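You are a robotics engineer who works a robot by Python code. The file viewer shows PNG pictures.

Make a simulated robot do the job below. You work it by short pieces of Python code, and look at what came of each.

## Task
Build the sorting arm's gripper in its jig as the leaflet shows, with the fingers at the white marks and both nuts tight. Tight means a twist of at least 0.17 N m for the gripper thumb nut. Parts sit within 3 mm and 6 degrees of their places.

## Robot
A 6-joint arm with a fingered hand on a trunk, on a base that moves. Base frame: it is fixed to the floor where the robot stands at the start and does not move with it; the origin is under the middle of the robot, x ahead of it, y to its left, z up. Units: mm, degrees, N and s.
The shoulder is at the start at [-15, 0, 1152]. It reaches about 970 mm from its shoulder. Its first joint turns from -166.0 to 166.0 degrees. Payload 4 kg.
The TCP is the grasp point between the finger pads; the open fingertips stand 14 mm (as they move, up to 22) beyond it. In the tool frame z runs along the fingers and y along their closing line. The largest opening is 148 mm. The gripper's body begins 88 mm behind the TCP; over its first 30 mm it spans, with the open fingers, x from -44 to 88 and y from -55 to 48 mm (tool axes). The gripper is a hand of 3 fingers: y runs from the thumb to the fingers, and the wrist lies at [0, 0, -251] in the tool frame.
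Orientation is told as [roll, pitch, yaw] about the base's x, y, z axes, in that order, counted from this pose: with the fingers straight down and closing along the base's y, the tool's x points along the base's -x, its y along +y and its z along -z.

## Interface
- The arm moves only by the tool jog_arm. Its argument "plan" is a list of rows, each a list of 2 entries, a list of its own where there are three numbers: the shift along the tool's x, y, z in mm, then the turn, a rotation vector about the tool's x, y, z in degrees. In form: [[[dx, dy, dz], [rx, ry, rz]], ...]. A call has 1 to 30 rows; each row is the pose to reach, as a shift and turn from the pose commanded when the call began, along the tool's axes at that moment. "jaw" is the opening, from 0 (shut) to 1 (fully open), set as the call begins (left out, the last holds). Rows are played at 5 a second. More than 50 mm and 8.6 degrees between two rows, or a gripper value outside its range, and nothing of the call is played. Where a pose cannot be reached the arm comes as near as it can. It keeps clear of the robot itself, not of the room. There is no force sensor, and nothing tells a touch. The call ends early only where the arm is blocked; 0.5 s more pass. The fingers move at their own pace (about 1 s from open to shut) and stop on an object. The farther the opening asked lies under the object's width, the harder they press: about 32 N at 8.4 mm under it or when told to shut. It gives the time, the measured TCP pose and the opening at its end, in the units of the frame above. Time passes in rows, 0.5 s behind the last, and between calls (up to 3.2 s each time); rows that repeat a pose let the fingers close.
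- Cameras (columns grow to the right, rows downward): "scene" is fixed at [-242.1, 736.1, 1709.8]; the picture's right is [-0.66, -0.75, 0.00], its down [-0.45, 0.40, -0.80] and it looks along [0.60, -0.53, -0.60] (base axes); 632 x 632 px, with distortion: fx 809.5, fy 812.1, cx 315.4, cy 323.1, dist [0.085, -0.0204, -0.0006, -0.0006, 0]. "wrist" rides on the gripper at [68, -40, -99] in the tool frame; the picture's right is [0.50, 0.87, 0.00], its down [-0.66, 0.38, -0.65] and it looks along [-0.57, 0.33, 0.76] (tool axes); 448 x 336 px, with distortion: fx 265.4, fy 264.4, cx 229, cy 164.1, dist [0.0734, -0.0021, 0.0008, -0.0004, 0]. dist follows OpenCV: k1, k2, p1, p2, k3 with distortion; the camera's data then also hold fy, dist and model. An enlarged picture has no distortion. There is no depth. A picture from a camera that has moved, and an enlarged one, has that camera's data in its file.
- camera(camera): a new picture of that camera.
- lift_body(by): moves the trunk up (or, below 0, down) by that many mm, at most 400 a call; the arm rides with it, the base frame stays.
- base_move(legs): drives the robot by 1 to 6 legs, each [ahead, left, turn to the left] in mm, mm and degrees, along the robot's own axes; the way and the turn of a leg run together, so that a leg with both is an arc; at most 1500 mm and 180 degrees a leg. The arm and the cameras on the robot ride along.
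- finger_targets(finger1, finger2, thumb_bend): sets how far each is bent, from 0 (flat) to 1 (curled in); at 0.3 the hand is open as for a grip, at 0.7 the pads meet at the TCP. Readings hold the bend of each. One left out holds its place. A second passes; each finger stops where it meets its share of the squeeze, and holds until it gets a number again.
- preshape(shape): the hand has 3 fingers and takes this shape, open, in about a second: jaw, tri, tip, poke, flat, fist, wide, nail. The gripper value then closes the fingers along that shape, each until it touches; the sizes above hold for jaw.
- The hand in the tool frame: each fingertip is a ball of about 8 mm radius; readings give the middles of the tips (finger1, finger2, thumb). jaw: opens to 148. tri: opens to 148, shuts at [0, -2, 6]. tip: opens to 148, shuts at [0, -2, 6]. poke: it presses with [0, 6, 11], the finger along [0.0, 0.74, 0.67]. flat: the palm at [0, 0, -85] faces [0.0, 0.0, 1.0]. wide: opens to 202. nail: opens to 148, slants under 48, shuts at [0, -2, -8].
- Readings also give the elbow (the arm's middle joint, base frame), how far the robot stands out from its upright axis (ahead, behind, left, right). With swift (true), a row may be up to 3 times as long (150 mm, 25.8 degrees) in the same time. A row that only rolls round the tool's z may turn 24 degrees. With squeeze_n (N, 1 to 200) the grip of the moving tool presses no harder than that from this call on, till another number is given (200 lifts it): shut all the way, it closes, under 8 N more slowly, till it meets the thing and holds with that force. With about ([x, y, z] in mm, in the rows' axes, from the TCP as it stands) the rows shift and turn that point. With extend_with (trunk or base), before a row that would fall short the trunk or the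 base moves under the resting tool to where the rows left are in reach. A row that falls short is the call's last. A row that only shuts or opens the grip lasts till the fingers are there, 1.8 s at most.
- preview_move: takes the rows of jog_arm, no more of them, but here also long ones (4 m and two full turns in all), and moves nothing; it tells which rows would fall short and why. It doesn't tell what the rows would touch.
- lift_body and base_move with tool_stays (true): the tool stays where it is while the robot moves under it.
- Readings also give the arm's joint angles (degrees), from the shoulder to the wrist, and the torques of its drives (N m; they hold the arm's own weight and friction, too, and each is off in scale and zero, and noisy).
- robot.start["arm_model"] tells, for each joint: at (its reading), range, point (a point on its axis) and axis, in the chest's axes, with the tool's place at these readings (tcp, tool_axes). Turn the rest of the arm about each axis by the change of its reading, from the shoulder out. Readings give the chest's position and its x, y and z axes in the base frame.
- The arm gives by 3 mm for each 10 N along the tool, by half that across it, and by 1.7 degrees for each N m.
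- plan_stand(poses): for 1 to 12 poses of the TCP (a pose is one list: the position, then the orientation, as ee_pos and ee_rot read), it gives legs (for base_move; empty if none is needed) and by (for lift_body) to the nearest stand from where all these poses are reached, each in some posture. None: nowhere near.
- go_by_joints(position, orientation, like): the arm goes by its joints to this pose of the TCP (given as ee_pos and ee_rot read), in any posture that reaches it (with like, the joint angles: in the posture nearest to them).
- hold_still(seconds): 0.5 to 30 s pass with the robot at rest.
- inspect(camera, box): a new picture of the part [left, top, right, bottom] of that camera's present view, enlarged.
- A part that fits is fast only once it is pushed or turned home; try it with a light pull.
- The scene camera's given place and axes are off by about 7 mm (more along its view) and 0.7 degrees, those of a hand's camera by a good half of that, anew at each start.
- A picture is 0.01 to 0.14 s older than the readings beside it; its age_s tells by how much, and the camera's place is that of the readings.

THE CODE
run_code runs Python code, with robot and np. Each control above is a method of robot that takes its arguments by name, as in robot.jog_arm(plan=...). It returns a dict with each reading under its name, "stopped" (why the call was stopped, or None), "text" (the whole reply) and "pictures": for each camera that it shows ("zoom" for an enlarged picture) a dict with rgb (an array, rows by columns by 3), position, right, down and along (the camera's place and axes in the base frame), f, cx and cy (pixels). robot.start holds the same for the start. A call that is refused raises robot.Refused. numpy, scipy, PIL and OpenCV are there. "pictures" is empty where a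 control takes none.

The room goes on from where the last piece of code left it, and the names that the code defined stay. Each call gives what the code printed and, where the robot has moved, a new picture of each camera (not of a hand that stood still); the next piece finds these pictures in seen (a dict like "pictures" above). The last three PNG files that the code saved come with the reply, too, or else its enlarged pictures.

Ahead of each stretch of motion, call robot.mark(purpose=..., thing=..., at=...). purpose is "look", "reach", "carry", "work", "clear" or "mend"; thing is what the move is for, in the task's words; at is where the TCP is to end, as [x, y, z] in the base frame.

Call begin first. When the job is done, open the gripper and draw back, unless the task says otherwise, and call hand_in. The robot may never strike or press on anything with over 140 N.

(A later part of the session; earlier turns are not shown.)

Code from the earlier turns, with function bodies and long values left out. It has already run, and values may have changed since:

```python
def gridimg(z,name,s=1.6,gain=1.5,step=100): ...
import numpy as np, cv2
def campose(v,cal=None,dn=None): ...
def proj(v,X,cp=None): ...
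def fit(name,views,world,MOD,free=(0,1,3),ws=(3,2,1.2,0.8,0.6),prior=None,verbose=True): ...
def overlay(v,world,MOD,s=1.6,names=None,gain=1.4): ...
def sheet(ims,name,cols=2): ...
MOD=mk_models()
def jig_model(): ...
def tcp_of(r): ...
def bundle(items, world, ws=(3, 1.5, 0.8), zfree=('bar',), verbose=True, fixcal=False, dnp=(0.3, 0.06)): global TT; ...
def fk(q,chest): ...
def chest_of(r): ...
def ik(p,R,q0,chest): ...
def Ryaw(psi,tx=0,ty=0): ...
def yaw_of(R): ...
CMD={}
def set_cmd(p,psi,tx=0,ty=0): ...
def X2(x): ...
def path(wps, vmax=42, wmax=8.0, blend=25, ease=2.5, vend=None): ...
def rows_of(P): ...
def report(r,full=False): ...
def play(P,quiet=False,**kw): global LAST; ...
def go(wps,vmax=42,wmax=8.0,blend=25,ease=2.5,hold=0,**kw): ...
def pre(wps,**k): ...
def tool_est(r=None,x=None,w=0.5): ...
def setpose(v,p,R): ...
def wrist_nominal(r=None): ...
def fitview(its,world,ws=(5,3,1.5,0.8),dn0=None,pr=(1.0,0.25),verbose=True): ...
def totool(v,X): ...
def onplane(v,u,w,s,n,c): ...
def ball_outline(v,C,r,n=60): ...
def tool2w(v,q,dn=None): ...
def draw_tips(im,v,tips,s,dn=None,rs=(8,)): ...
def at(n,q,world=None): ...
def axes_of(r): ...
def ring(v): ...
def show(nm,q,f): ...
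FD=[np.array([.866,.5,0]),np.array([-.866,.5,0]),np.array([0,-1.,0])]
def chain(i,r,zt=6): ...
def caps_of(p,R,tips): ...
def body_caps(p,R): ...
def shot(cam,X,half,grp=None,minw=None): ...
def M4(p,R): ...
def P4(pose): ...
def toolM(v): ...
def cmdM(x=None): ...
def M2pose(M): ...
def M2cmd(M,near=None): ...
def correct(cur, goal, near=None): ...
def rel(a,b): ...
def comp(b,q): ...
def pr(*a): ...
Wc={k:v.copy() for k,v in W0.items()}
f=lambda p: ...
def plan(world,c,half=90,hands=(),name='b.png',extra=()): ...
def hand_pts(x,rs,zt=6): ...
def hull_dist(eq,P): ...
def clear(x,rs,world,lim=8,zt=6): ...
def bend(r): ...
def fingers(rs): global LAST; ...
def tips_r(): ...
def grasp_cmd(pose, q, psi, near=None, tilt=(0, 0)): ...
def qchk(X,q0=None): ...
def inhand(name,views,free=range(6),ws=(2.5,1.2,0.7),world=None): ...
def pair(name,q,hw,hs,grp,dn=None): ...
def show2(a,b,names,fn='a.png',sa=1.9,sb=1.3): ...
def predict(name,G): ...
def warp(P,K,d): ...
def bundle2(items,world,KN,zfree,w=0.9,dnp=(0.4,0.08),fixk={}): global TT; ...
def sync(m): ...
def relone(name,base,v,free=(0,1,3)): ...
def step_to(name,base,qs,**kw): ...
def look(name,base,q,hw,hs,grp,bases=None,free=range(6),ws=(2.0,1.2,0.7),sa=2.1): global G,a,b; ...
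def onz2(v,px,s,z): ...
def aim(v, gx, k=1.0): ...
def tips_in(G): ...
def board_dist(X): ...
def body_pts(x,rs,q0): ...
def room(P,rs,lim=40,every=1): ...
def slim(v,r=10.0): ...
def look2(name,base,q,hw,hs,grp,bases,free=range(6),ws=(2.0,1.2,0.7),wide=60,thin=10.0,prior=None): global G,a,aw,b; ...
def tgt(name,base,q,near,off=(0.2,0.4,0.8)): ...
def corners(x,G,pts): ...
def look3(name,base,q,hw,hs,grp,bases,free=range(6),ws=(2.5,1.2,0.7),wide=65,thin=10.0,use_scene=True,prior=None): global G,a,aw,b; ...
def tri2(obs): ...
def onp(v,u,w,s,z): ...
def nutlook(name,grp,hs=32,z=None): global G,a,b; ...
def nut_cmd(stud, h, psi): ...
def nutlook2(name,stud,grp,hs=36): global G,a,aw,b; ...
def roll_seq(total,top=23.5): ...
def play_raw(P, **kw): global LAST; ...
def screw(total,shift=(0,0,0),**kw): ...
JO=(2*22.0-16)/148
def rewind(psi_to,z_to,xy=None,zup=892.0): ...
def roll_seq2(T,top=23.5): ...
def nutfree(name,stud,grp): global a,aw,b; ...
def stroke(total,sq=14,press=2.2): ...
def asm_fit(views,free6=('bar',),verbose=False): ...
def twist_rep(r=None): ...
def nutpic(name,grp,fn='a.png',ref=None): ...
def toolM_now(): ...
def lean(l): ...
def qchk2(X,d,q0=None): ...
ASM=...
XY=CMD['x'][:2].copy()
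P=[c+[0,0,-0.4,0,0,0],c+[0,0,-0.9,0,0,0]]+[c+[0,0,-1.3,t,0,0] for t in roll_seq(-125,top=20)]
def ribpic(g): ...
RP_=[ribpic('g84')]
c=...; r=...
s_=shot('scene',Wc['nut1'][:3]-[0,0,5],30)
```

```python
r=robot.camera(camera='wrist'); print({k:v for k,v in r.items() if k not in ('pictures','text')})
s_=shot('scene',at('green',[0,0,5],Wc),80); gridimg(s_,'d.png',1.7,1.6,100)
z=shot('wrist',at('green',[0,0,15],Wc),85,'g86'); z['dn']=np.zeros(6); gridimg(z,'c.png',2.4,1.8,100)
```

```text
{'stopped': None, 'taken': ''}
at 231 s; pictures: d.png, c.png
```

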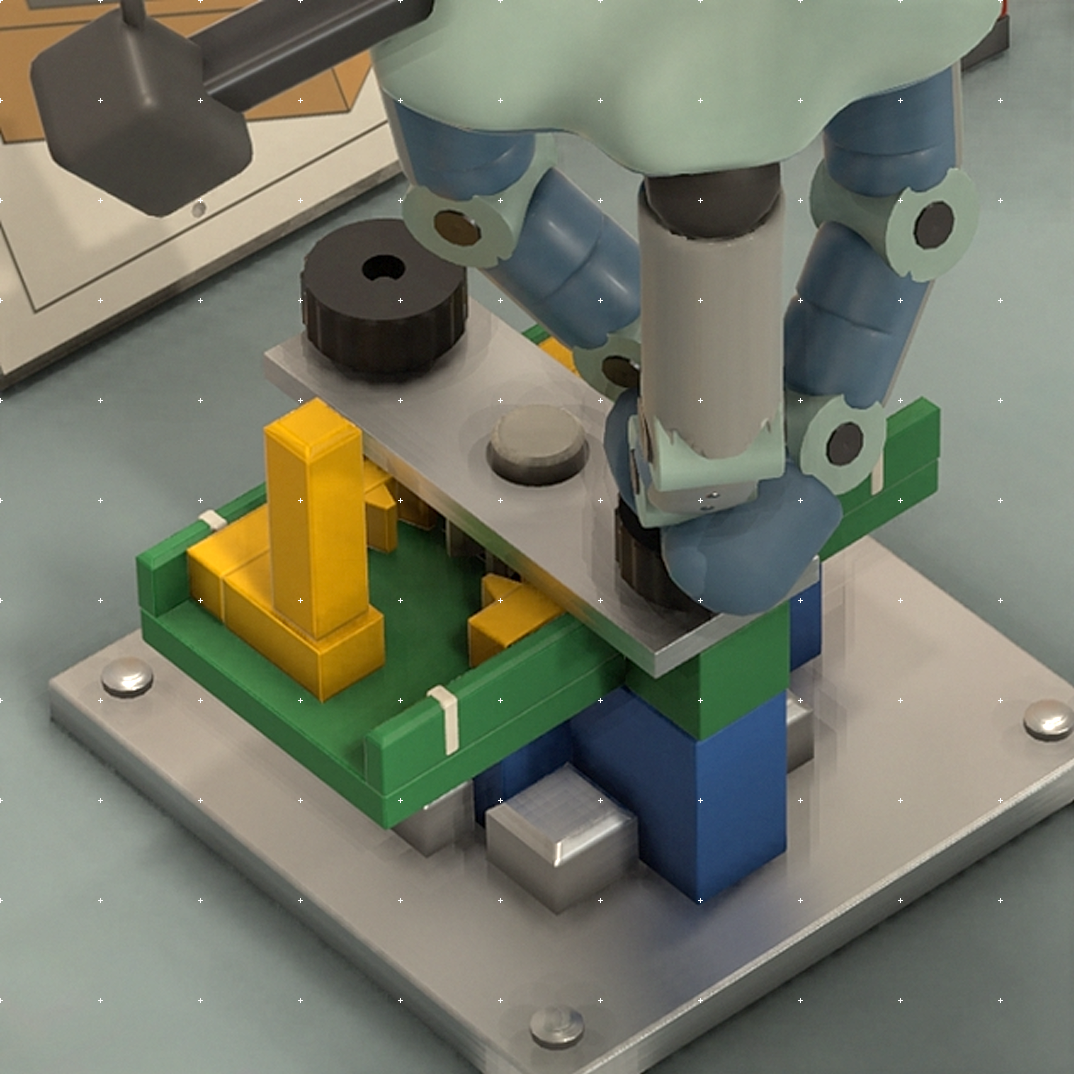

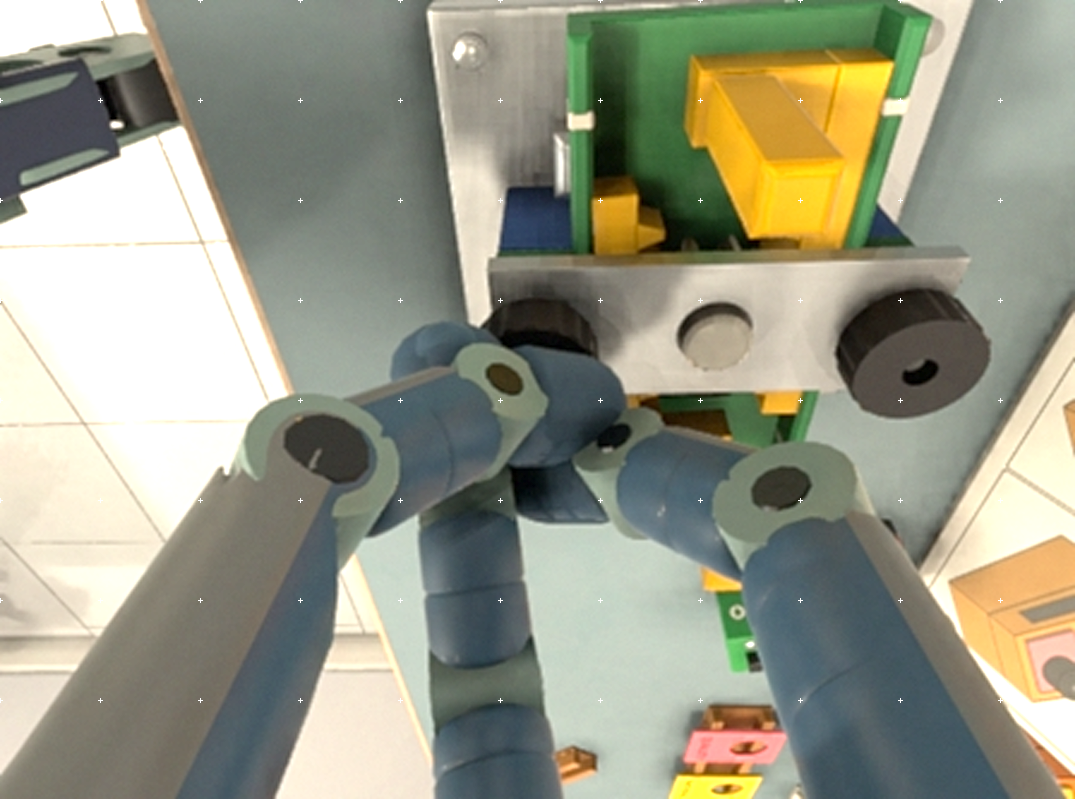

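```python
r=robot.hold_still(seconds=0.5); LAST=r; report(r); twist_rep()
b1=shot('scene',at('green',[0,0,15],Wc),66); aw=shot('wrist',at('green',[-10,0,15],Wc),75,'g87'); slim(b1,12); slim(aw,14)
fitview([(aw,['jig'])],Wc,ws=(2.5,1.2,0.7),pr=(1.2,0.1))
Wold={k:q.copy() for k,q in Wc.items()}
for n in ('blue','green','bar','rack1','rack2','nut2'):
    fit(n,[b1,aw],Wc,MOD,free=range(6) if n in('bar','green','blue') else ((0,1,2) if n=='nut2' else (0,1,3)),ws=(2.5,1.5,1.0,0.6),verbose=False); pr(n,Wc[n],'change',Wc[n]-Wold[n])
sheet([draw_tips(overlay(aw,Wc,MOD,2.0,ASM),aw,aw['tips'],2.0),draw_tips(overlay(b1,Wc,MOD,1.5,ASM),b1,b1['tips'],1.5,b1.get('dn'))],'a.png')
```

```text
t 231.1 stopped None cmd [ 495.71  135.9   877.9  -121.      0.      0.  ] dpos [0.49 1.3  5.9 ] drot [-0.17  0.1  -0.5 ]
   gap 0.0 jaw bend [0.78, 0.75, 0.9] tips [[-13.8, 6.9, -3.0], [-5.1, -14.5, 1.0], [-0.3, 7.8, -0.8]] q [5.4, 24.8, 0.0, 133.2, 1.4, 16.4, 24.9] tq [1.73, -9.5, -0.1, -2.37, -0.38, -0.42, -0.05]
   torque -0.05 lateral [12.88, 15.11, -0.3]
   r [-8.5, -2.83, -7.8] z [-3.0, 1.0, -0.8]
view offset [1.05, 0.49, 2.31, 0.0, -0.04, -0.03] [('jig', 106, 0.07)]
blue [532.76, 135.19, 809.31, -88.81, 0.27, 0.01] change [0.26, -0.59, -0.21, 1.21, 0.27, 0.01]
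green [531.98, 135.33, 842.5, -88.41, -0.49, 0.17] change [-0.07, -0.38, 0.52, 0.95, -0.32, -0.39]
bar [534.51, 134.21, 856.88, -89.18, -0.41, 0.27] change [2.31, -2.46, -3.06, 0.84, 0.28, 0.14]
rack1 [535.06, 93.41, 848.86, 93.18, 0.37, 0.11] change [1.84, -0.49, 0.0, 1.68, 0.0, 0.0]
rack2 [530.63, 177.33, 848.88, -89.32, 0.0, 0.0] change [0.15, -0.35, 0.0, -1.1, 0.0, 0.0]
nut2 [567.03, 136.79, 878.63, 78.24, 0.0, 0.0] change [-1.09, 0.95, 1.32, 0.0, 0.0, 0.0]
at 231 s; pictures: scene, wrist, a.png
```

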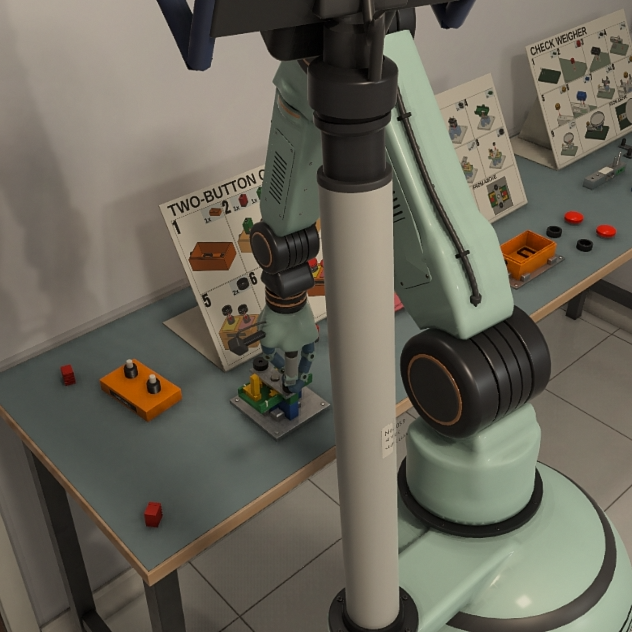

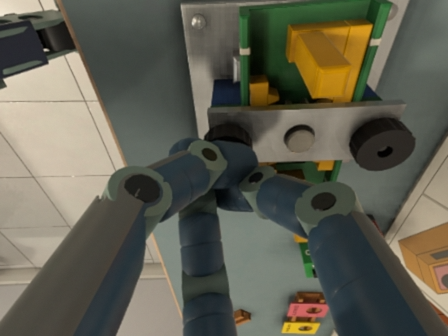

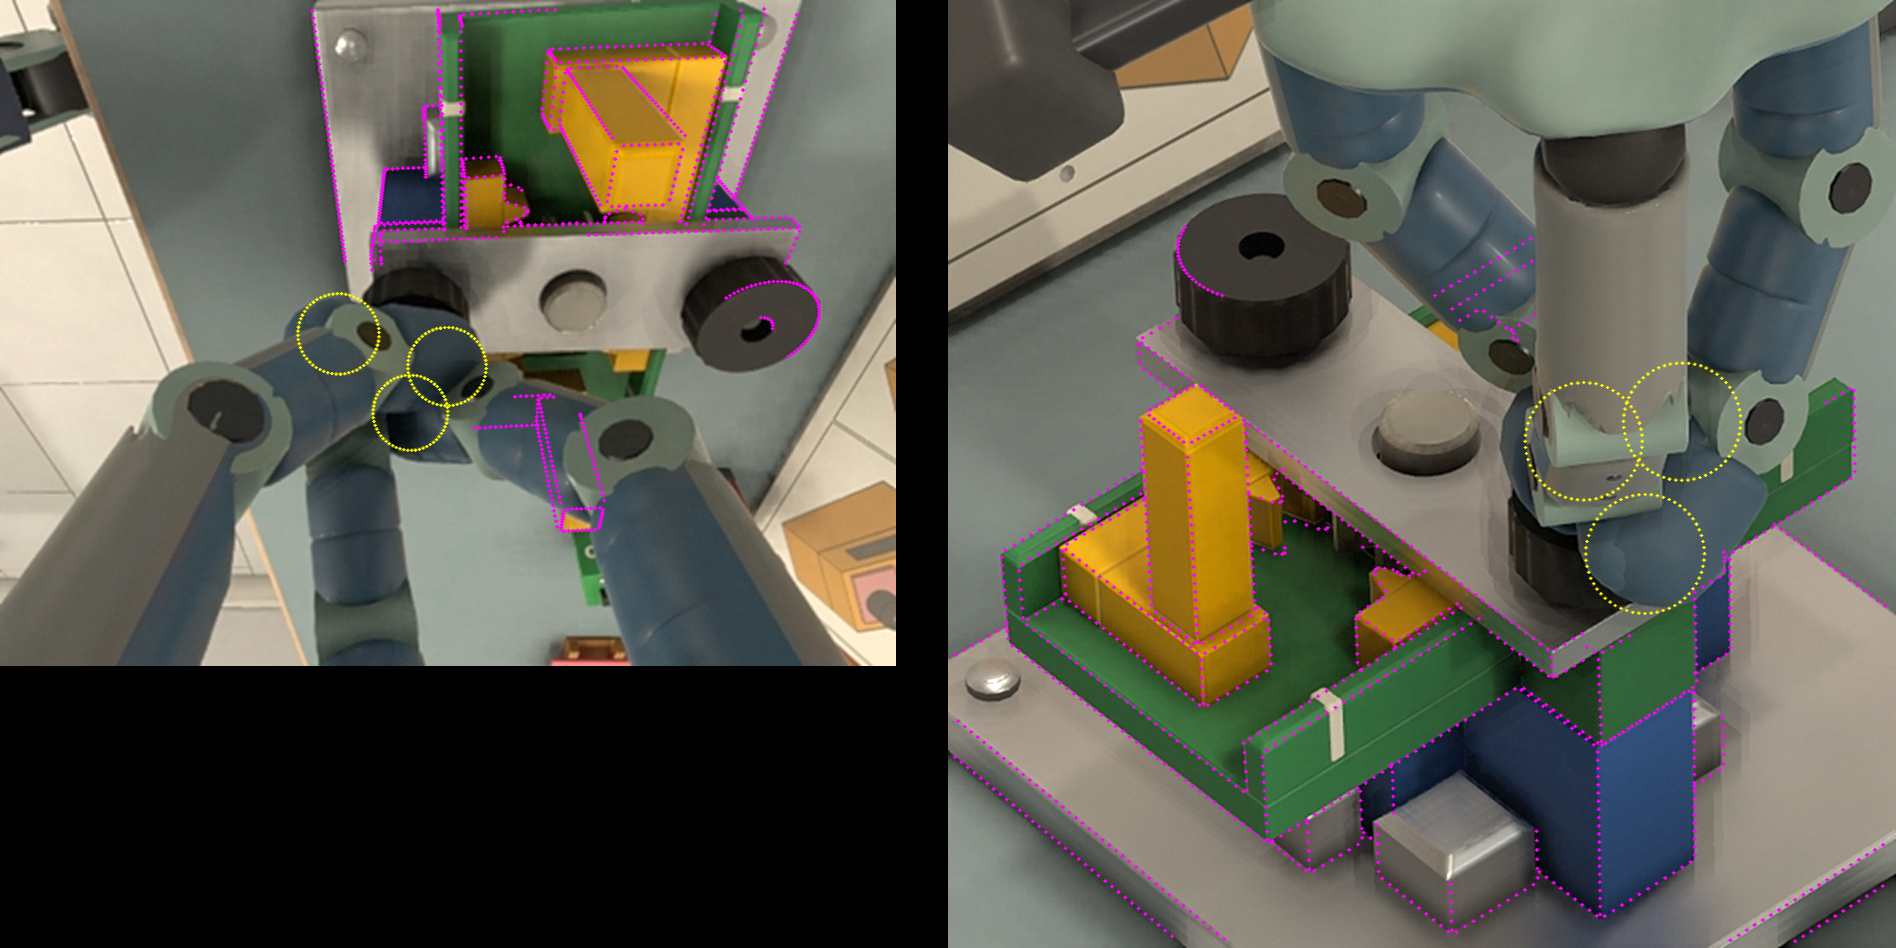

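```python
c=CMD['x'].copy()
robot.mark(purpose='mend',thing='second thumb nut',at=[float(v) for v in c[:3]+[0,0,24]])
play_raw([c+[0,0,5,0,0,0],c+[0,0,13,0,0,0],c+[0,0,20,0,0,0],c+[0,0,24,0,0,0]],squeeze_n=8); twist_rep()
c=CMD['x'].copy()
play_raw([c.copy(),c.copy()],jaw=(2*24-16)/148,squeeze_n=14); twist_rep()
b1=shot('scene',at('green',[0,0,15],Wc),66); aw=shot('wrist',at('green',[0,0,15],Wc),75,'g88'); slim(b1,10); slim(aw,11)
Wc.update({k:q.copy() for k,q in Wold.items()})
fitview([(aw,['jig'])],Wc,ws=(2.5,1.2,0.7),pr=(1.0,0.1))
for n in ('blue','green','bar','rack1','rack2','nut2','nut1'):
    fit(n,[b1,aw],Wc,MOD,free=range(6) if n in('green','blue') else ((0,1,2) if n[:3]=='nut' else (0,1,3)),ws=(2.5,1.5,1.0,0.6),verbose=False); pr(n,Wc[n],'change',Wc[n]-Wold[n],'rel',rel(Wc[n],Wc['green'])[:4])
ASM=['green','bar','rack1','rack2','blue','jig','nut2']
sheet([draw_tips(overlay(aw,Wc,MOD,2.0,ASM+['nut1']),aw,aw['tips'],2.0),draw_tips(overlay(b1,Wc,MOD,1.5,ASM+['nut1']),b1,b1['tips'],1.5,b1.get('dn'))],'a.png')
```

```text
t 232.3 stopped None cmd [ 495.71  135.9   901.9  -121.      0.      0.  ] dpos [-0.01  2.    2.2 ] drot [-0.07  0.27 -0.2 ]
   gap 0.0 jaw bend [0.76, 0.71, 0.73] tips [[-8.9, 7.0, -1.2], [-10.4, -8.9, 4.8], [-0.1, 2.6, 3.2]] q [5.5, 21.5, 0.0, 133.4, 1.1, 19.6, 24.9] tq [0.2, -12.31, -0.3, -3.86, 0.09, 0.11, -0.04]
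   torque -0.04 lateral [10.51, 12.91, -0.1]
   r [-4.21, 4.56, -2.6] z [-1.2, 4.8, 3.2]
t 233.5 stopped None cmd [ 495.71  135.9   901.9  -121.      0.      0.  ] dpos [-0.01  1.9   2.2 ] drot [-0.07  0.27 -0.2 ]
   gap 30.7 jaw bend [0.61, 0.61, 0.62] tips [[21.0, 12.1, 5.3], [-21.0, 12.1, 5.6], [0.0, -24.4, 6.3]] q [5.5, 21.5, 0.0, 133.4, 1.1, 19.6, 24.8] tq [0.15, -12.85, -0.28, -3.71, 0.07, 0.06, -0.01]
   torque -0.01 lateral [-0.02, 0.02, 0.0]
   r [24.24, 24.24, 24.4] z [5.3, 5.6, 6.3]
view offset [0.8, -0.85, -0.05, -0.04, -0.01, -0.04] [('jig', 151, 0.12)]
blue [533.11, 134.69, 809.53, -89.74, -0.24, -0.2] change [0.62, -1.09, 0.01, 0.27, -0.24, -0.2] rel [0.94, 1.37, -32.44, -0.39]
green [532.5, 135.35, 842.41, -88.61, -0.29, 0.29] change [0.45, -0.36, 0.43, 0.75, -0.12, -0.26] rel [0.0, 0.0, -0.0, -0.0]
bar [532.71, 135.89, 859.94, -89.96, -0.69, 0.13] change [0.51, -0.78, 0.0, 0.06, 0.0, 0.0] rel [-0.45, 0.13, 17.54, -1.35]
rack1 [536.82, 93.1, 848.86, 94.27, 0.37, 0.11] change [3.59, -0.8, 0.0, 2.77, 0.0, 0.0] rel [42.37, 3.25, 6.25, -177.12]
rack2 [531.84, 176.93, 848.88, -88.54, 0.0, 0.0] change [1.37, -0.75, 0.0, -0.32, 0.0, 0.0] rel [-41.55, 0.32, 6.68, 0.07]
nut2 [568.29, 136.02, 877.74, 78.24, 0.0, 0.0] change [0.17, 0.18, 0.43, 0.0, 0.0, 0.0] rel [0.38, 35.6, 35.52, 166.85]
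nut1 [497.04, 134.45, 877.54, 55.11, 0.0, 0.0] change [0.78, -1.42, -0.27, 0.0, 0.0, 0.0] rel [0.22, -35.66, 34.95, 143.71]
at 234 s; pictures: scene, wrist, a.png
```

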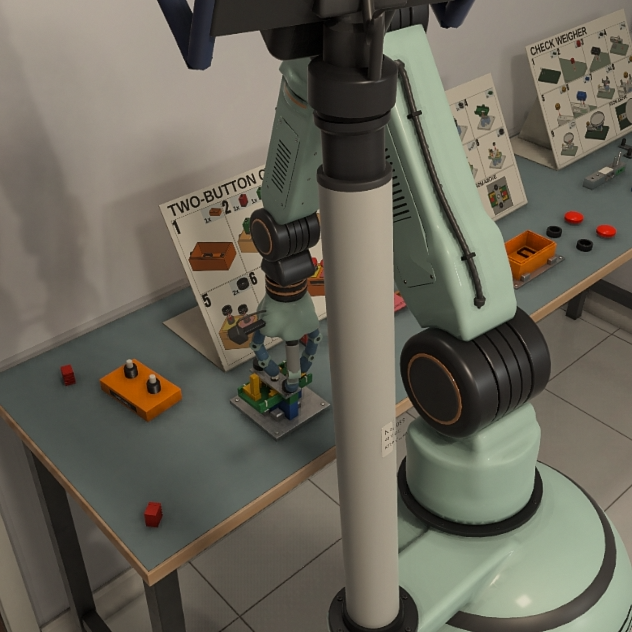

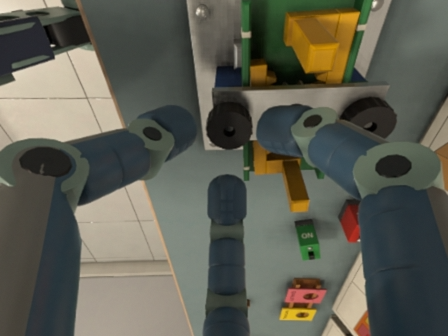

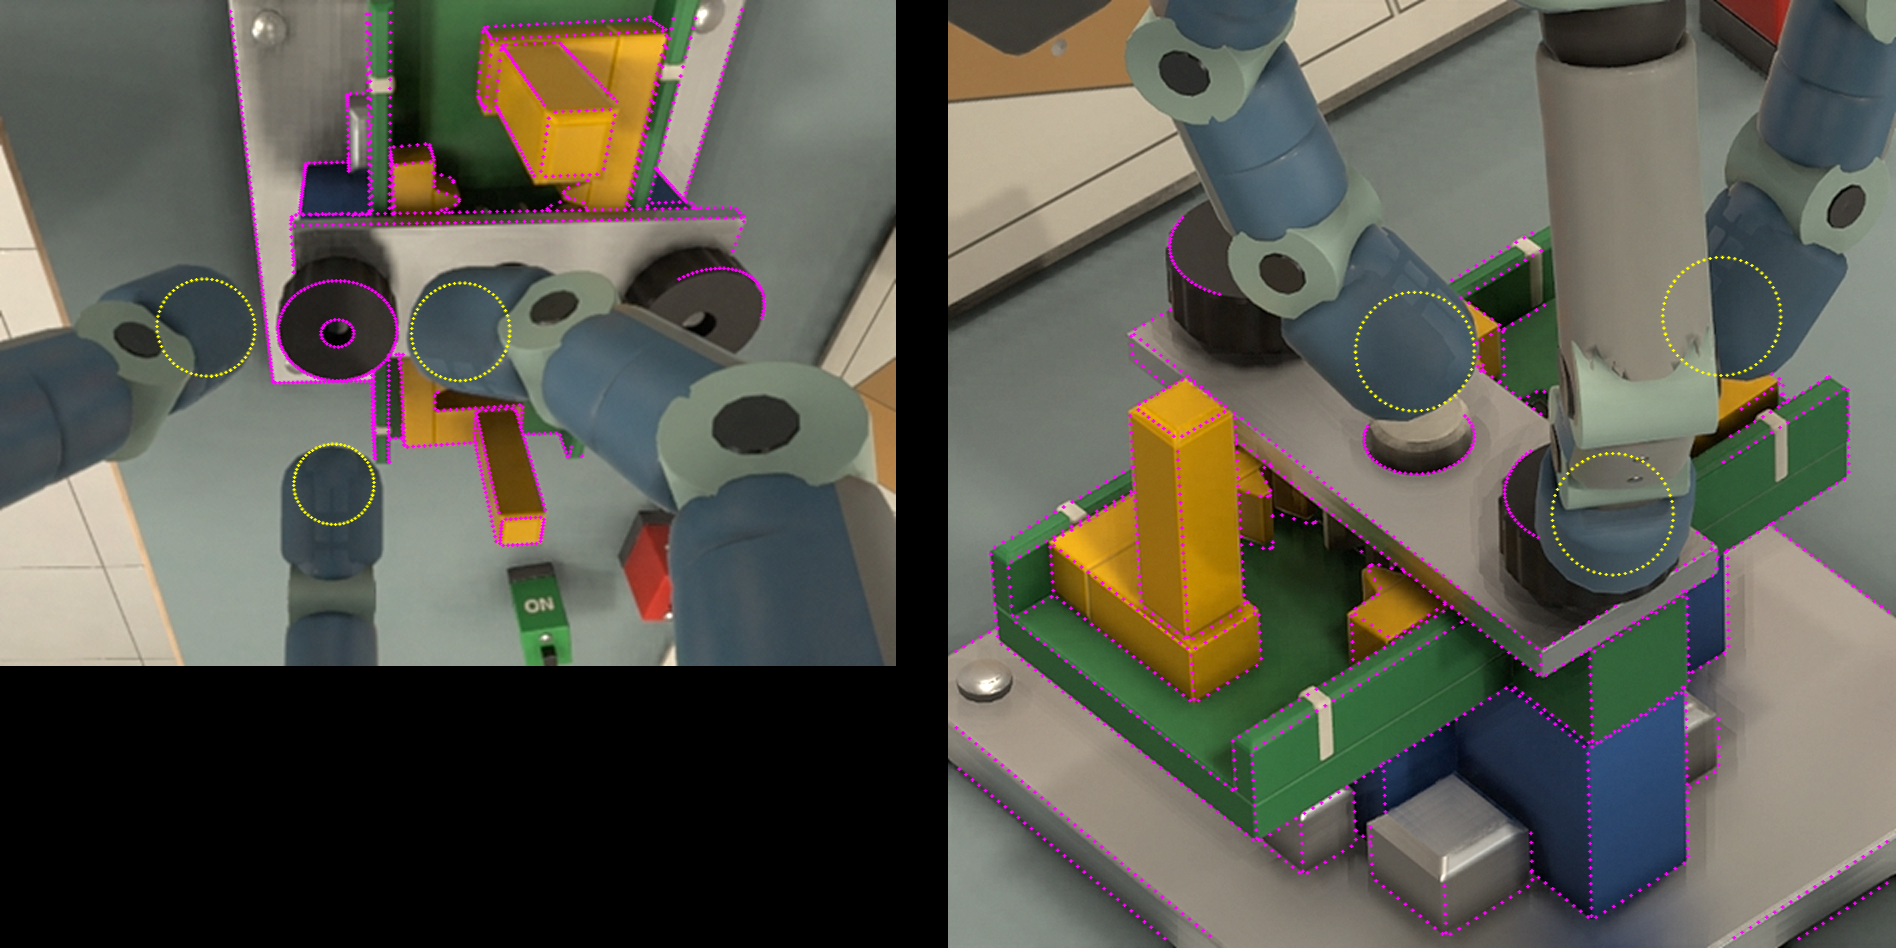

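```python
pr('tool',toolM(aw)[:3,3],'cmd',CMD['x'])
x=CMD['x'].copy(); x[:2]=[496.0,134.6]; x[2]=878.5
robot.mark(purpose='mend',thing='second thumb nut',at=[float(v) for v in x[:3]])
play_raw(path([x],vmax=12,ease=1.5),jaw=JO); tips_r()
nutfree('nut1','near','g89')
```

```text
tool [496.51, 136.0, 902.95] cmd [495.71, 135.9, 901.9, -121.0, 0.0, 0.0]
t 234.6 stopped None cmd [ 496.   134.6  878.5 -121.     0.     0. ] dpos [1.7 0.5 1.4] drot [-0.15  0.33 -0.2 ]
   gap 28.2 jaw bend [0.63, 0.62, 0.62] tips [[19.0, 11.4, 6.9], [-19.4, 11.6, 6.5], [-0.3, -22.0, 6.1]] q [5.7, 25.4, 0.0, 133.0, 1.4, 16.0, 24.4] tq [0.15, -13.97, -0.16, -3.01, 0.14, -0.02, -0.05]
   r [22.15, 22.6, 22.0] z [6.9, 6.5, 6.1]
nut1 [497.19, 134.52, 877.2, 55.11, 0.0, 0.0] n 145 mad 0.078
tool-nut [0.64, 0.76, 2.15] nut top [497.19, 134.52, 877.2] tq -0.05
at 235 s; pictures: scene, wrist, a.png
```

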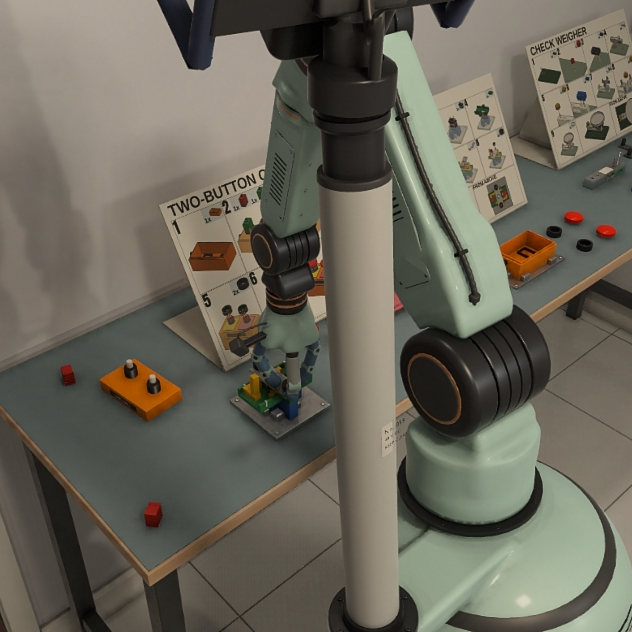

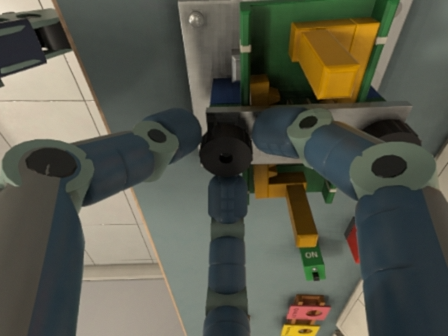

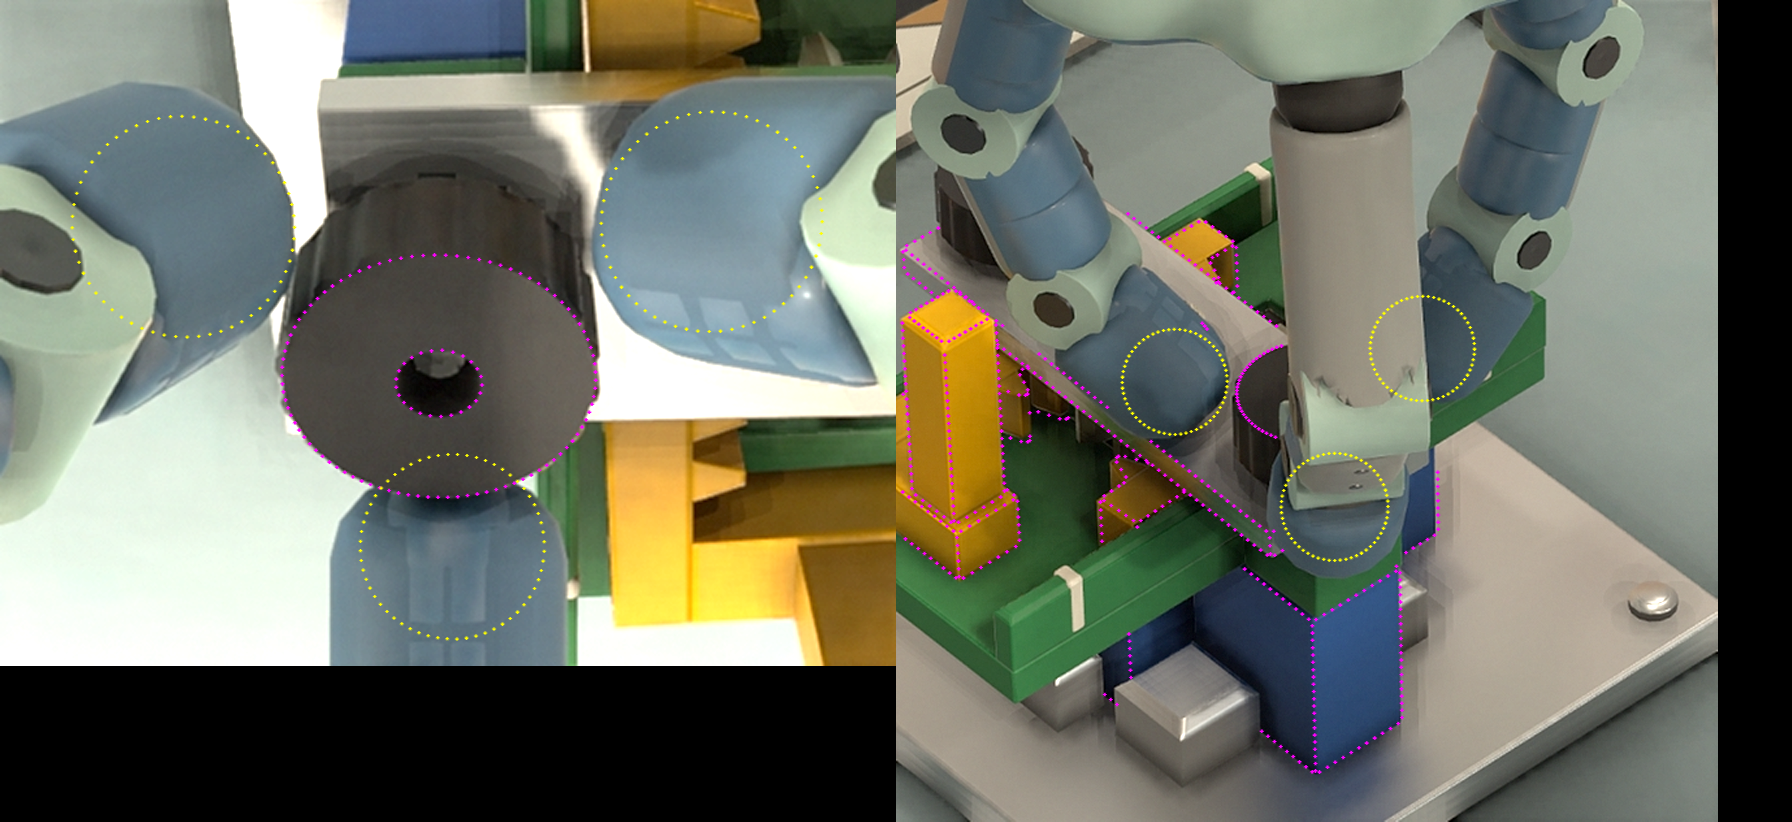

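```python
def lat(r): t=np.array(r['fingertips']); return np.array([FD[i][0]*t[i][1]-FD[i][1]*t[i][0] for i in range(3)])
JT=(2*14.5-16)/148
robot.mark(purpose='work',thing='second thumb nut',at=[496.5,135.5,879.])
c=CMD['x']+[-0.8,-0.1,0,0,0,0]
P=[c+[0,0,-0.4,0,0,0],c+[0,0,-0.9,0,0,0],c+[0,0,-1.2,-1,0,0]]+[c+[0,0,-1.2,t,0,0] for t in (-6,-14,-22,-28,-30)]
r=play_raw(P,jaw=JT,squeeze_n=28); twist_rep(); TQ=[r['joint torques'][-1]]
while TQ[-1]<0.25 and np.abs(lat(r)).max()<5.0 and CMD['x'][3]>-172 and not r['stopped']:
    c=CMD['x'].copy(); r=play_raw([c+[0,0,0,-5,0,0],c+[0,0,0,-11,0,0],c+[0,0,0,-13,0,0]]); twist_rep(); TQ.append(r['joint torques'][-1])
play_raw([CMD['x'].copy()],jaw=JO,squeeze_n=14); twist_rep()
nutfree('nut1','near','g90')
```

```text
t 237.3 stopped None cmd [ 495.2  134.5  877.3 -151.     0.     0. ] dpos [-0.2  1.   1.5] drot [-0.23  0.21  0.1 ]
   gap 21.8 jaw bend [0.66, 0.67, 0.64] tips [[18.8, 2.9, 5.7], [-11.6, 9.4, 4.3], [0.6, -17.3, 4.8]] q [5.8, 25.5, 0.0, 133.3, 1.4, 15.6, 53.9] tq [0.85, -13.77, -0.08, -4.55, 0.26, -0.5, 0.16]
   torque 0.16 lateral [-6.89, -2.34, 0.6]
   r [17.73, 14.75, 17.3] z [5.7, 4.3, 4.8]
t 238.4 stopped None cmd [ 495.2  134.5  877.3 -151.     0.     0. ] dpos [0.2 0.6 1.5] drot [-0.32  0.17  0.  ]
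   gap 27.2 jaw bend [0.64, 0.65, 0.62] tips [[20.1, 5.1, 5.2], [-13.3, 11.8, 5.3], [0.4, -19.8, 4.4]] q [5.8, 25.5, 0.0, 133.3, 1.2, 15.7, 54.4] tq [0.3, -13.23, -0.09, -3.52, 0.02, -0.2, 0.03]
   torque 0.03 lateral [-5.63, -3.57, 0.4]
   r [19.96, 17.42, 19.8] z [5.2, 5.3, 4.4]
nut1 [496.99, 134.93, 877.12, 55.11, 0.0, 0.0] n 182 mad 0.094
tool-nut [-0.66, -1.33, 0.83] nut top [496.99, 134.93, 877.12] tq 0.03
at 238 s; pictures: scene, wrist, a.png
```

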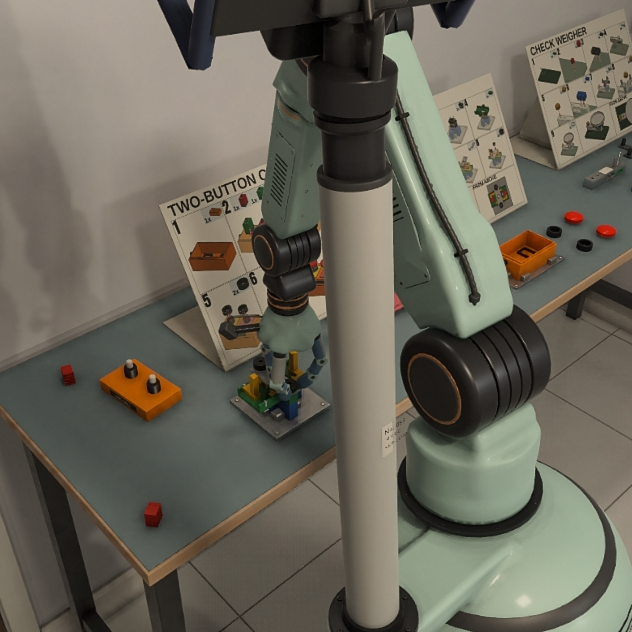

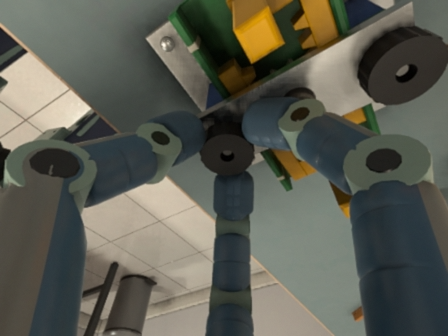

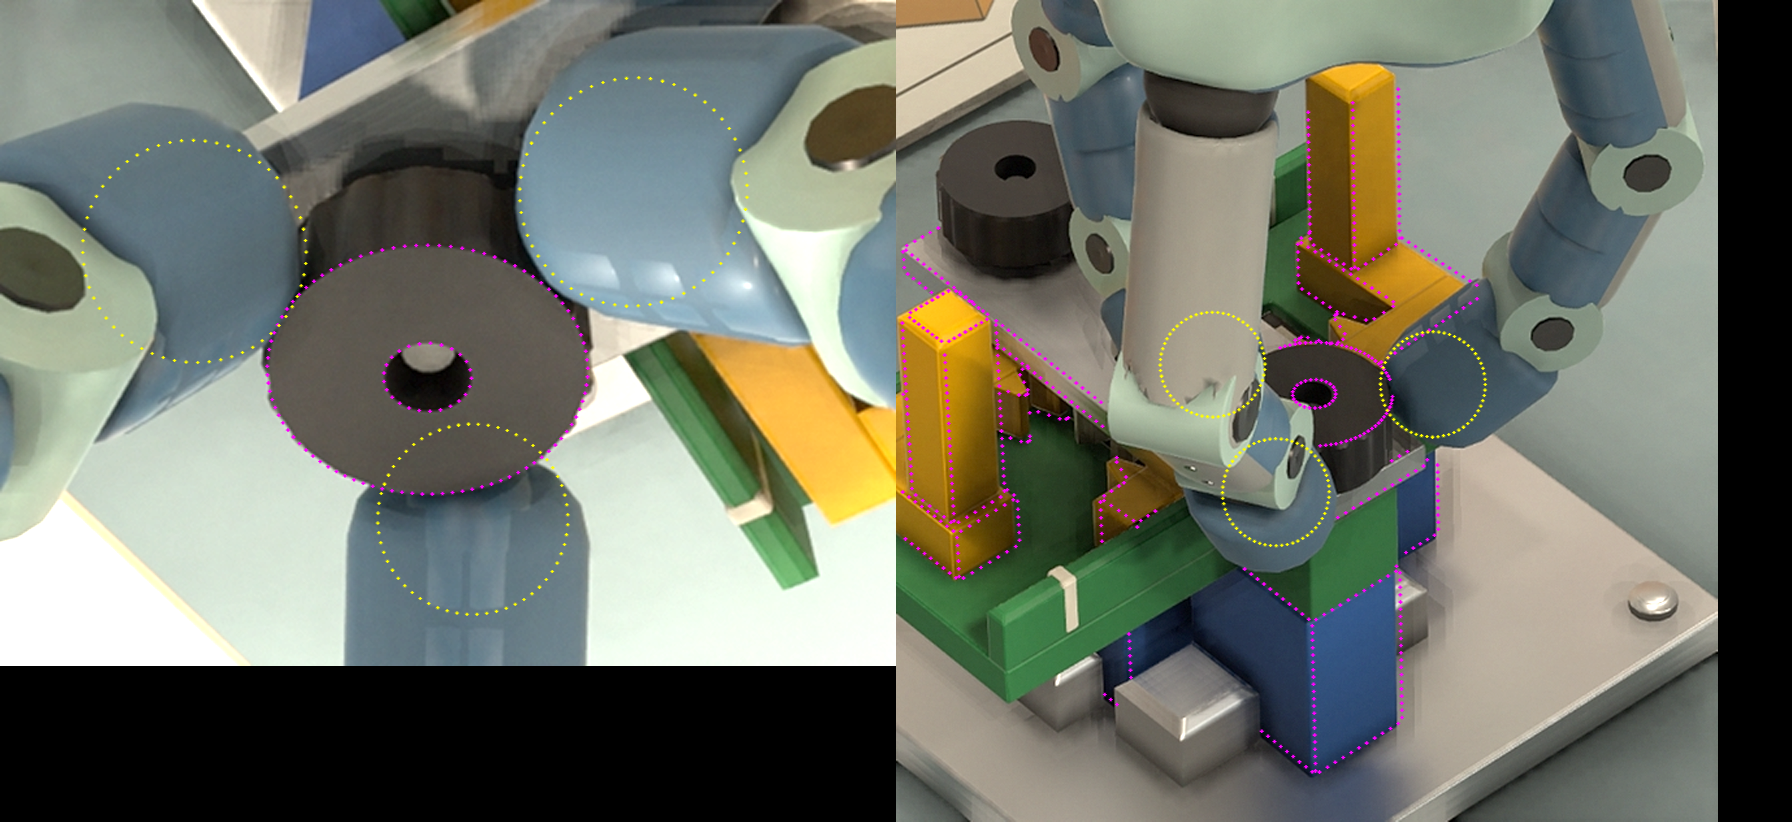

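```python
c=CMD['x']+[0.1,0.6,1.1,0,0,0]
play_raw([c.copy(),c.copy(),c.copy()],jaw=(2*24-16)/148); twist_rep()
nutfree('nut1','near','g91')
def ribs(v,name,zs=(-3,-7),R_=12.2,half=60):
    # brightness round the nut's side against the azimuth in the base frame
    c=Wc[name][:3]; o=campose(v)[0]; a0=np.degrees(np.arctan2(*(o-c)[1::-1])); az=np.arange(np.round(a0)-half,np.round(a0)+half,0.25)
    g=cv2.GaussianBlur(v['rgb'].astype(np.float32).mean(2),(0,0),0.8); rows=[]
    for z in np.arange(0.6,-11,-0.1):
        X=c+np.c_[R_*np.cos(np.radians(az)),R_*np.sin(np.radians(az)),np.full(len(az),z)]; u=proj(v,X)[0].astype(np.float32)
        rows.append(cv2.remap(g,u[None,:,0],u[None,:,1],cv2.INTER_CUBIC)[0])
    return az,np.array(rows)
def ribimg(v,name):
    az,I=ribs(v,name); m=np.median(I[20:90]); im=np.clip(I/m*100,0,255).astype(np.uint8); im=cv2.cvtColor(cv2.resize(im,None,fx=3,fy=2),cv2.COLOR_GRAY2RGB)
    for t in az[(az%10==0)]:
        u=int((t-az[0])*12); cv2.line(im,(u,225),(u,232),(255,255,0),1); cv2.putText(im,'%d'%t,(u-12,222),0,0.4,(255,255,0),1)
    return im
zs0=shot('scene',Wc['nut1'][:3]-[0,0,5],10); zw0=shot('wrist',Wc['nut1'][:3]-[0,0,5],17,'g91'); zw0['dn']=aw['dn']
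RI=[ribimg(zs0,'nut1'),ribimg(zw0,'nut1')]; sheet(RI,'c.png',cols=1)
```

```text
t 239.5 stopped None cmd [ 495.3  135.1  878.4 -151.     0.     0. ] dpos [-0.4  1.9  1.2] drot [-0.32  0.17  0.  ]
   gap 32.0 jaw bend [0.62, 0.62, 0.61] tips [[21.0, 11.4, 6.1], [-18.9, 12.2, 6.0], [-0.8, -23.2, 5.7]] q [5.6, 25.4, 0.0, 133.3, 1.1, 15.8, 54.7] tq [0.21, -13.41, -0.09, -3.23, 0.04, 0.06, -0.03]
   torque -0.03 lateral [-0.63, -1.12, -0.8]
   r [23.89, 22.47, 23.2] z [6.1, 6.0, 5.7]
nut1 [496.93, 134.88, 877.03, 55.11, 0.0, 0.0] n 194 mad 0.083
tool-nut [-0.67, 0.18, 1.9] nut top [496.93, 134.88, 877.03] tq -0.03
at 239 s; pictures: scene, wrist, a.png, c.png
```

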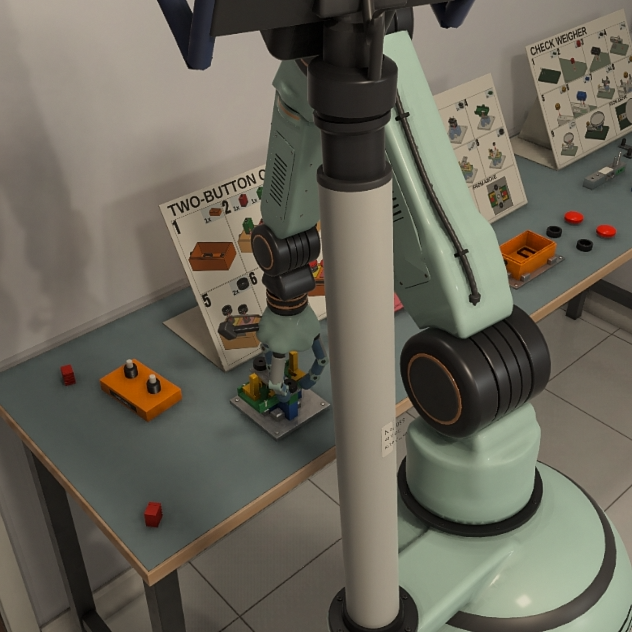

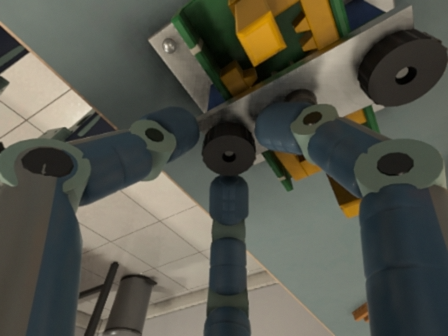

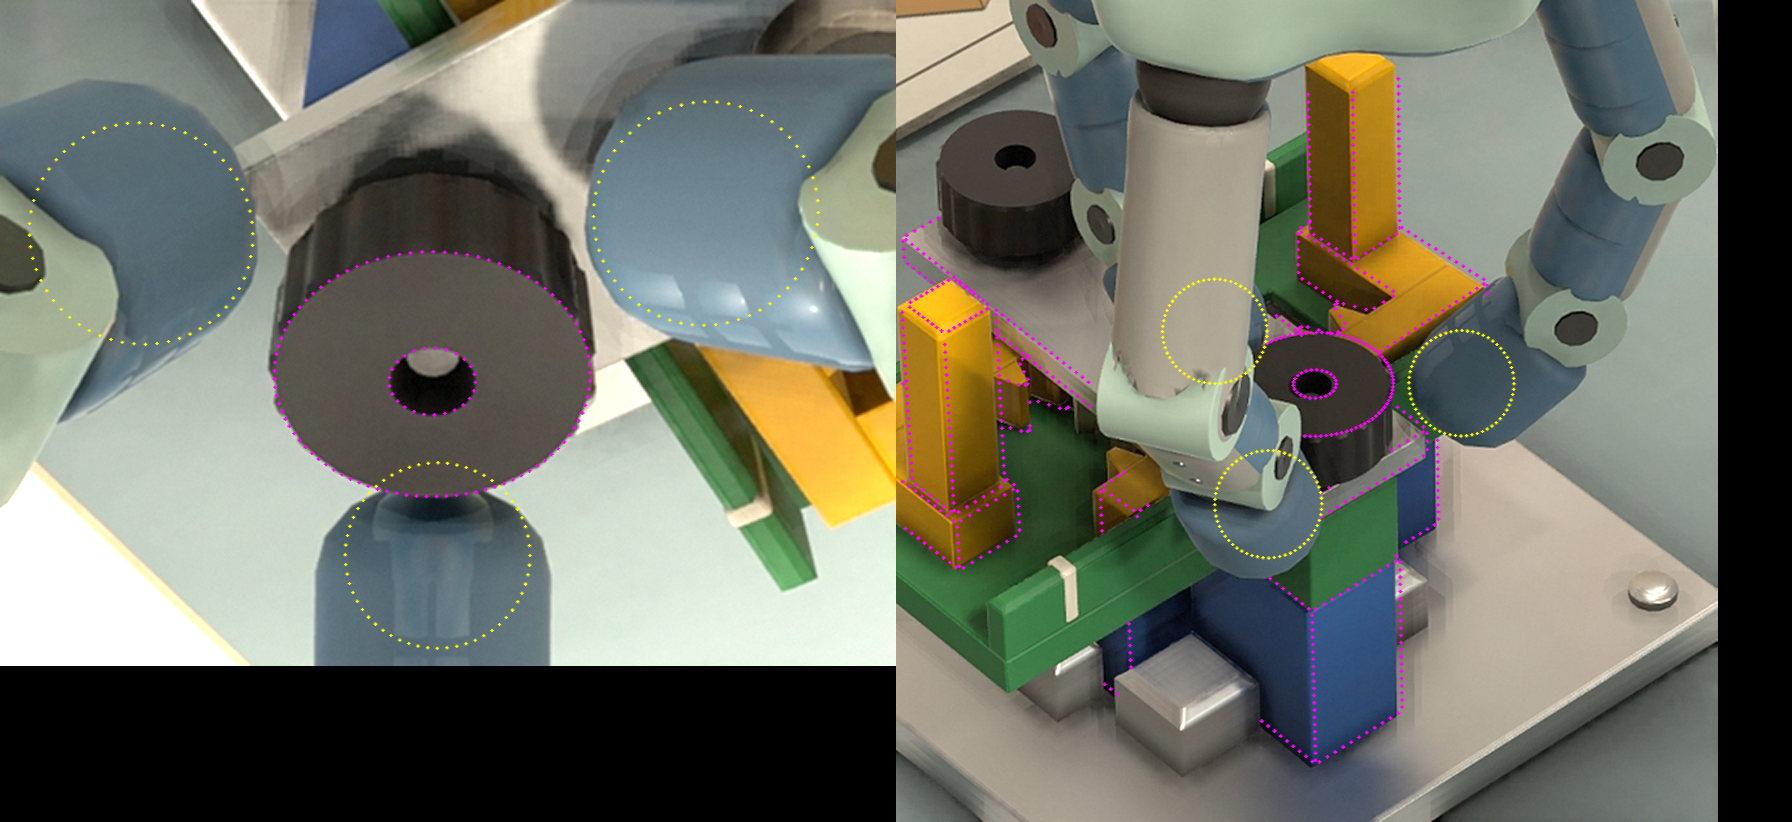

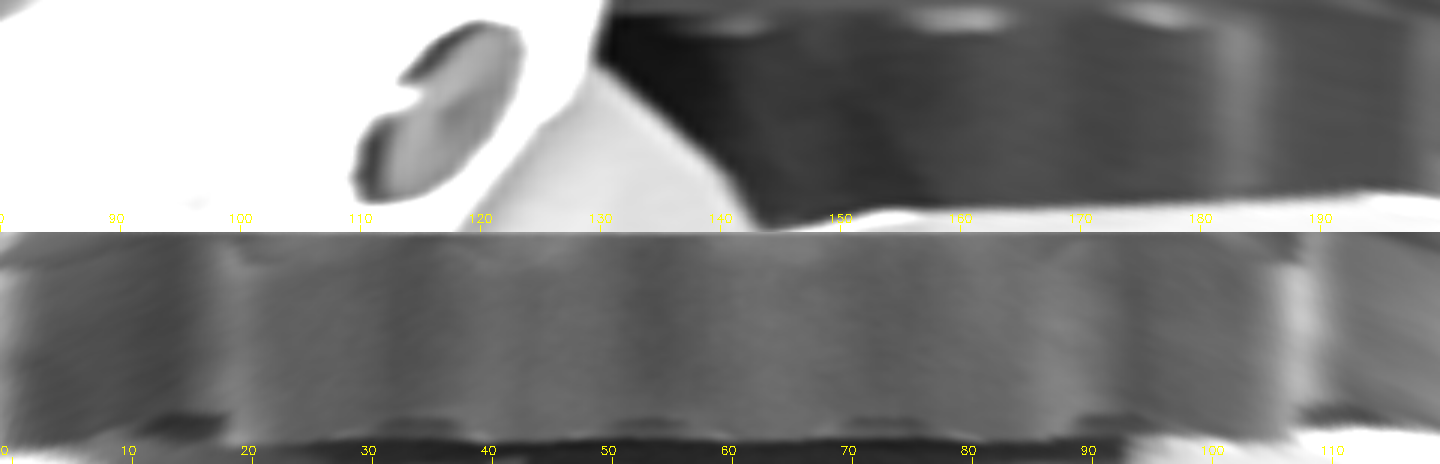

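```python
JT=(2*13.0-16)/148; JW=(2*24-16)/148
def nip(steps=(10,6,6),dz=-1.0,dxy=(0,0),sq=200,goal=0.25):
    c=CMD['x']+[dxy[0],dxy[1],0,0,0,0]
    P=[c+[0,0,0.3*dz,0,0,0],c+[0,0,0.7*dz,0,0,0],c+[0,0,dz,0,0,0],c+[0,0,dz,-0.3,0,0],c+[0,0,dz,-0.5*steps[0],0,0],c+[0,0,dz,-steps[0],0,0]]
    r=play_raw(P,jaw=JT,squeeze_n=sq); twist_rep(); TQ=[r['joint torques'][-1]]
    for s in steps[1:]:
        if TQ[-1]>=goal or np.abs(lat(r)).max()>3.8 or r['stopped']: break
        r=play_raw([CMD['x']+[0,0,0,-s,0,0]]); twist_rep(); TQ.append(r['joint torques'][-1])
    c=CMD['x'].copy(); play_raw([c.copy(),c+[0,0,-dz,0,0,0]],jaw=JW,squeeze_n=14); return TQ
TQ=nip(dxy=(0,-0.5))
nutfree('nut1','near','g92')
zs1=shot('scene',Wc['nut1'][:3]-[0,0,5],10); zw1=shot('wrist',Wc['nut1'][:3]-[0,0,5],17,'g92'); zw1['dn']=aw['dn']
sheet([RI[0],ribimg(zs1,'nut1'),RI[1],ribimg(zw1,'nut1')],'c.png',cols=1)
```

```text
t 241.8 stopped None cmd [ 495.3  134.6  877.4 -161.     0.     0. ] dpos [0.2 0.7 0.8] drot [-0.41 -0.04  0.  ]
   gap 25.9 jaw bend [0.65, 0.68, 0.63] tips [[16.7, 6.8, 3.8], [-10.3, 9.2, 2.8], [0.1, -16.6, 3.8]] q [5.6, 25.3, 0.0, 133.6, 0.9, 15.1, 64.8] tq [-0.04, -14.4, 0.12, -4.89, 0.11, -0.73, 0.15]
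   torque 0.15 lateral [-2.46, -2.82, 0.1]
   r [17.86, 13.52, 16.6] z [3.8, 2.8, 3.8]
t 242.4 stopped None cmd [ 495.3  134.6  877.4 -167.     0.     0. ] dpos [0.6 0.8 1.1] drot [-0.17 -0.14  0.1 ]
   gap 26.0 jaw bend [0.66, 0.68, 0.63] tips [[16.9, 6.0, 4.8], [-10.5, 10.6, 3.9], [0.1, -16.6, 3.8]] q [5.7, 25.3, 0.0, 133.6, 1.6, 15.3, 69.9] tq [-0.03, -13.89, -0.01, -4.76, 0.1, -0.57, 0.07]
   torque 0.07 lateral [-3.25, -3.93, 0.1]
   r [17.64, 14.39, 16.6] z [4.8, 3.9, 3.8]
t 243.3 stopped None cmd [ 495.3  134.6  878.4 -167.     0.     0. ] dpos [ 1.3  0.8 -0.4] drot [-0.25 -0.26 -0.1 ]
   gap 31.3 jaw bend [0.64, 0.66, 0.61] tips [[18.9, 7.6, 3.6], [-13.7, 11.1, 3.6], [-0.4, -21.5, 3.5]] q [5.7, 25.4, 0.0, 133.4, 1.2, 15.3, 70.5] tq [0.15, -13.18, -0.26, -3.68, 0.02, -0.14, -0.01]
nut1 [496.97, 134.89, 877.18, 55.11, 0.0, 0.0] n 205 mad 0.084
tool-nut [0.22, -0.7, 1.63] nut top [496.97, 134.89, 877.18] tq -0.01
at 243 s; pictures: scene, wrist, a.png, c.png
```

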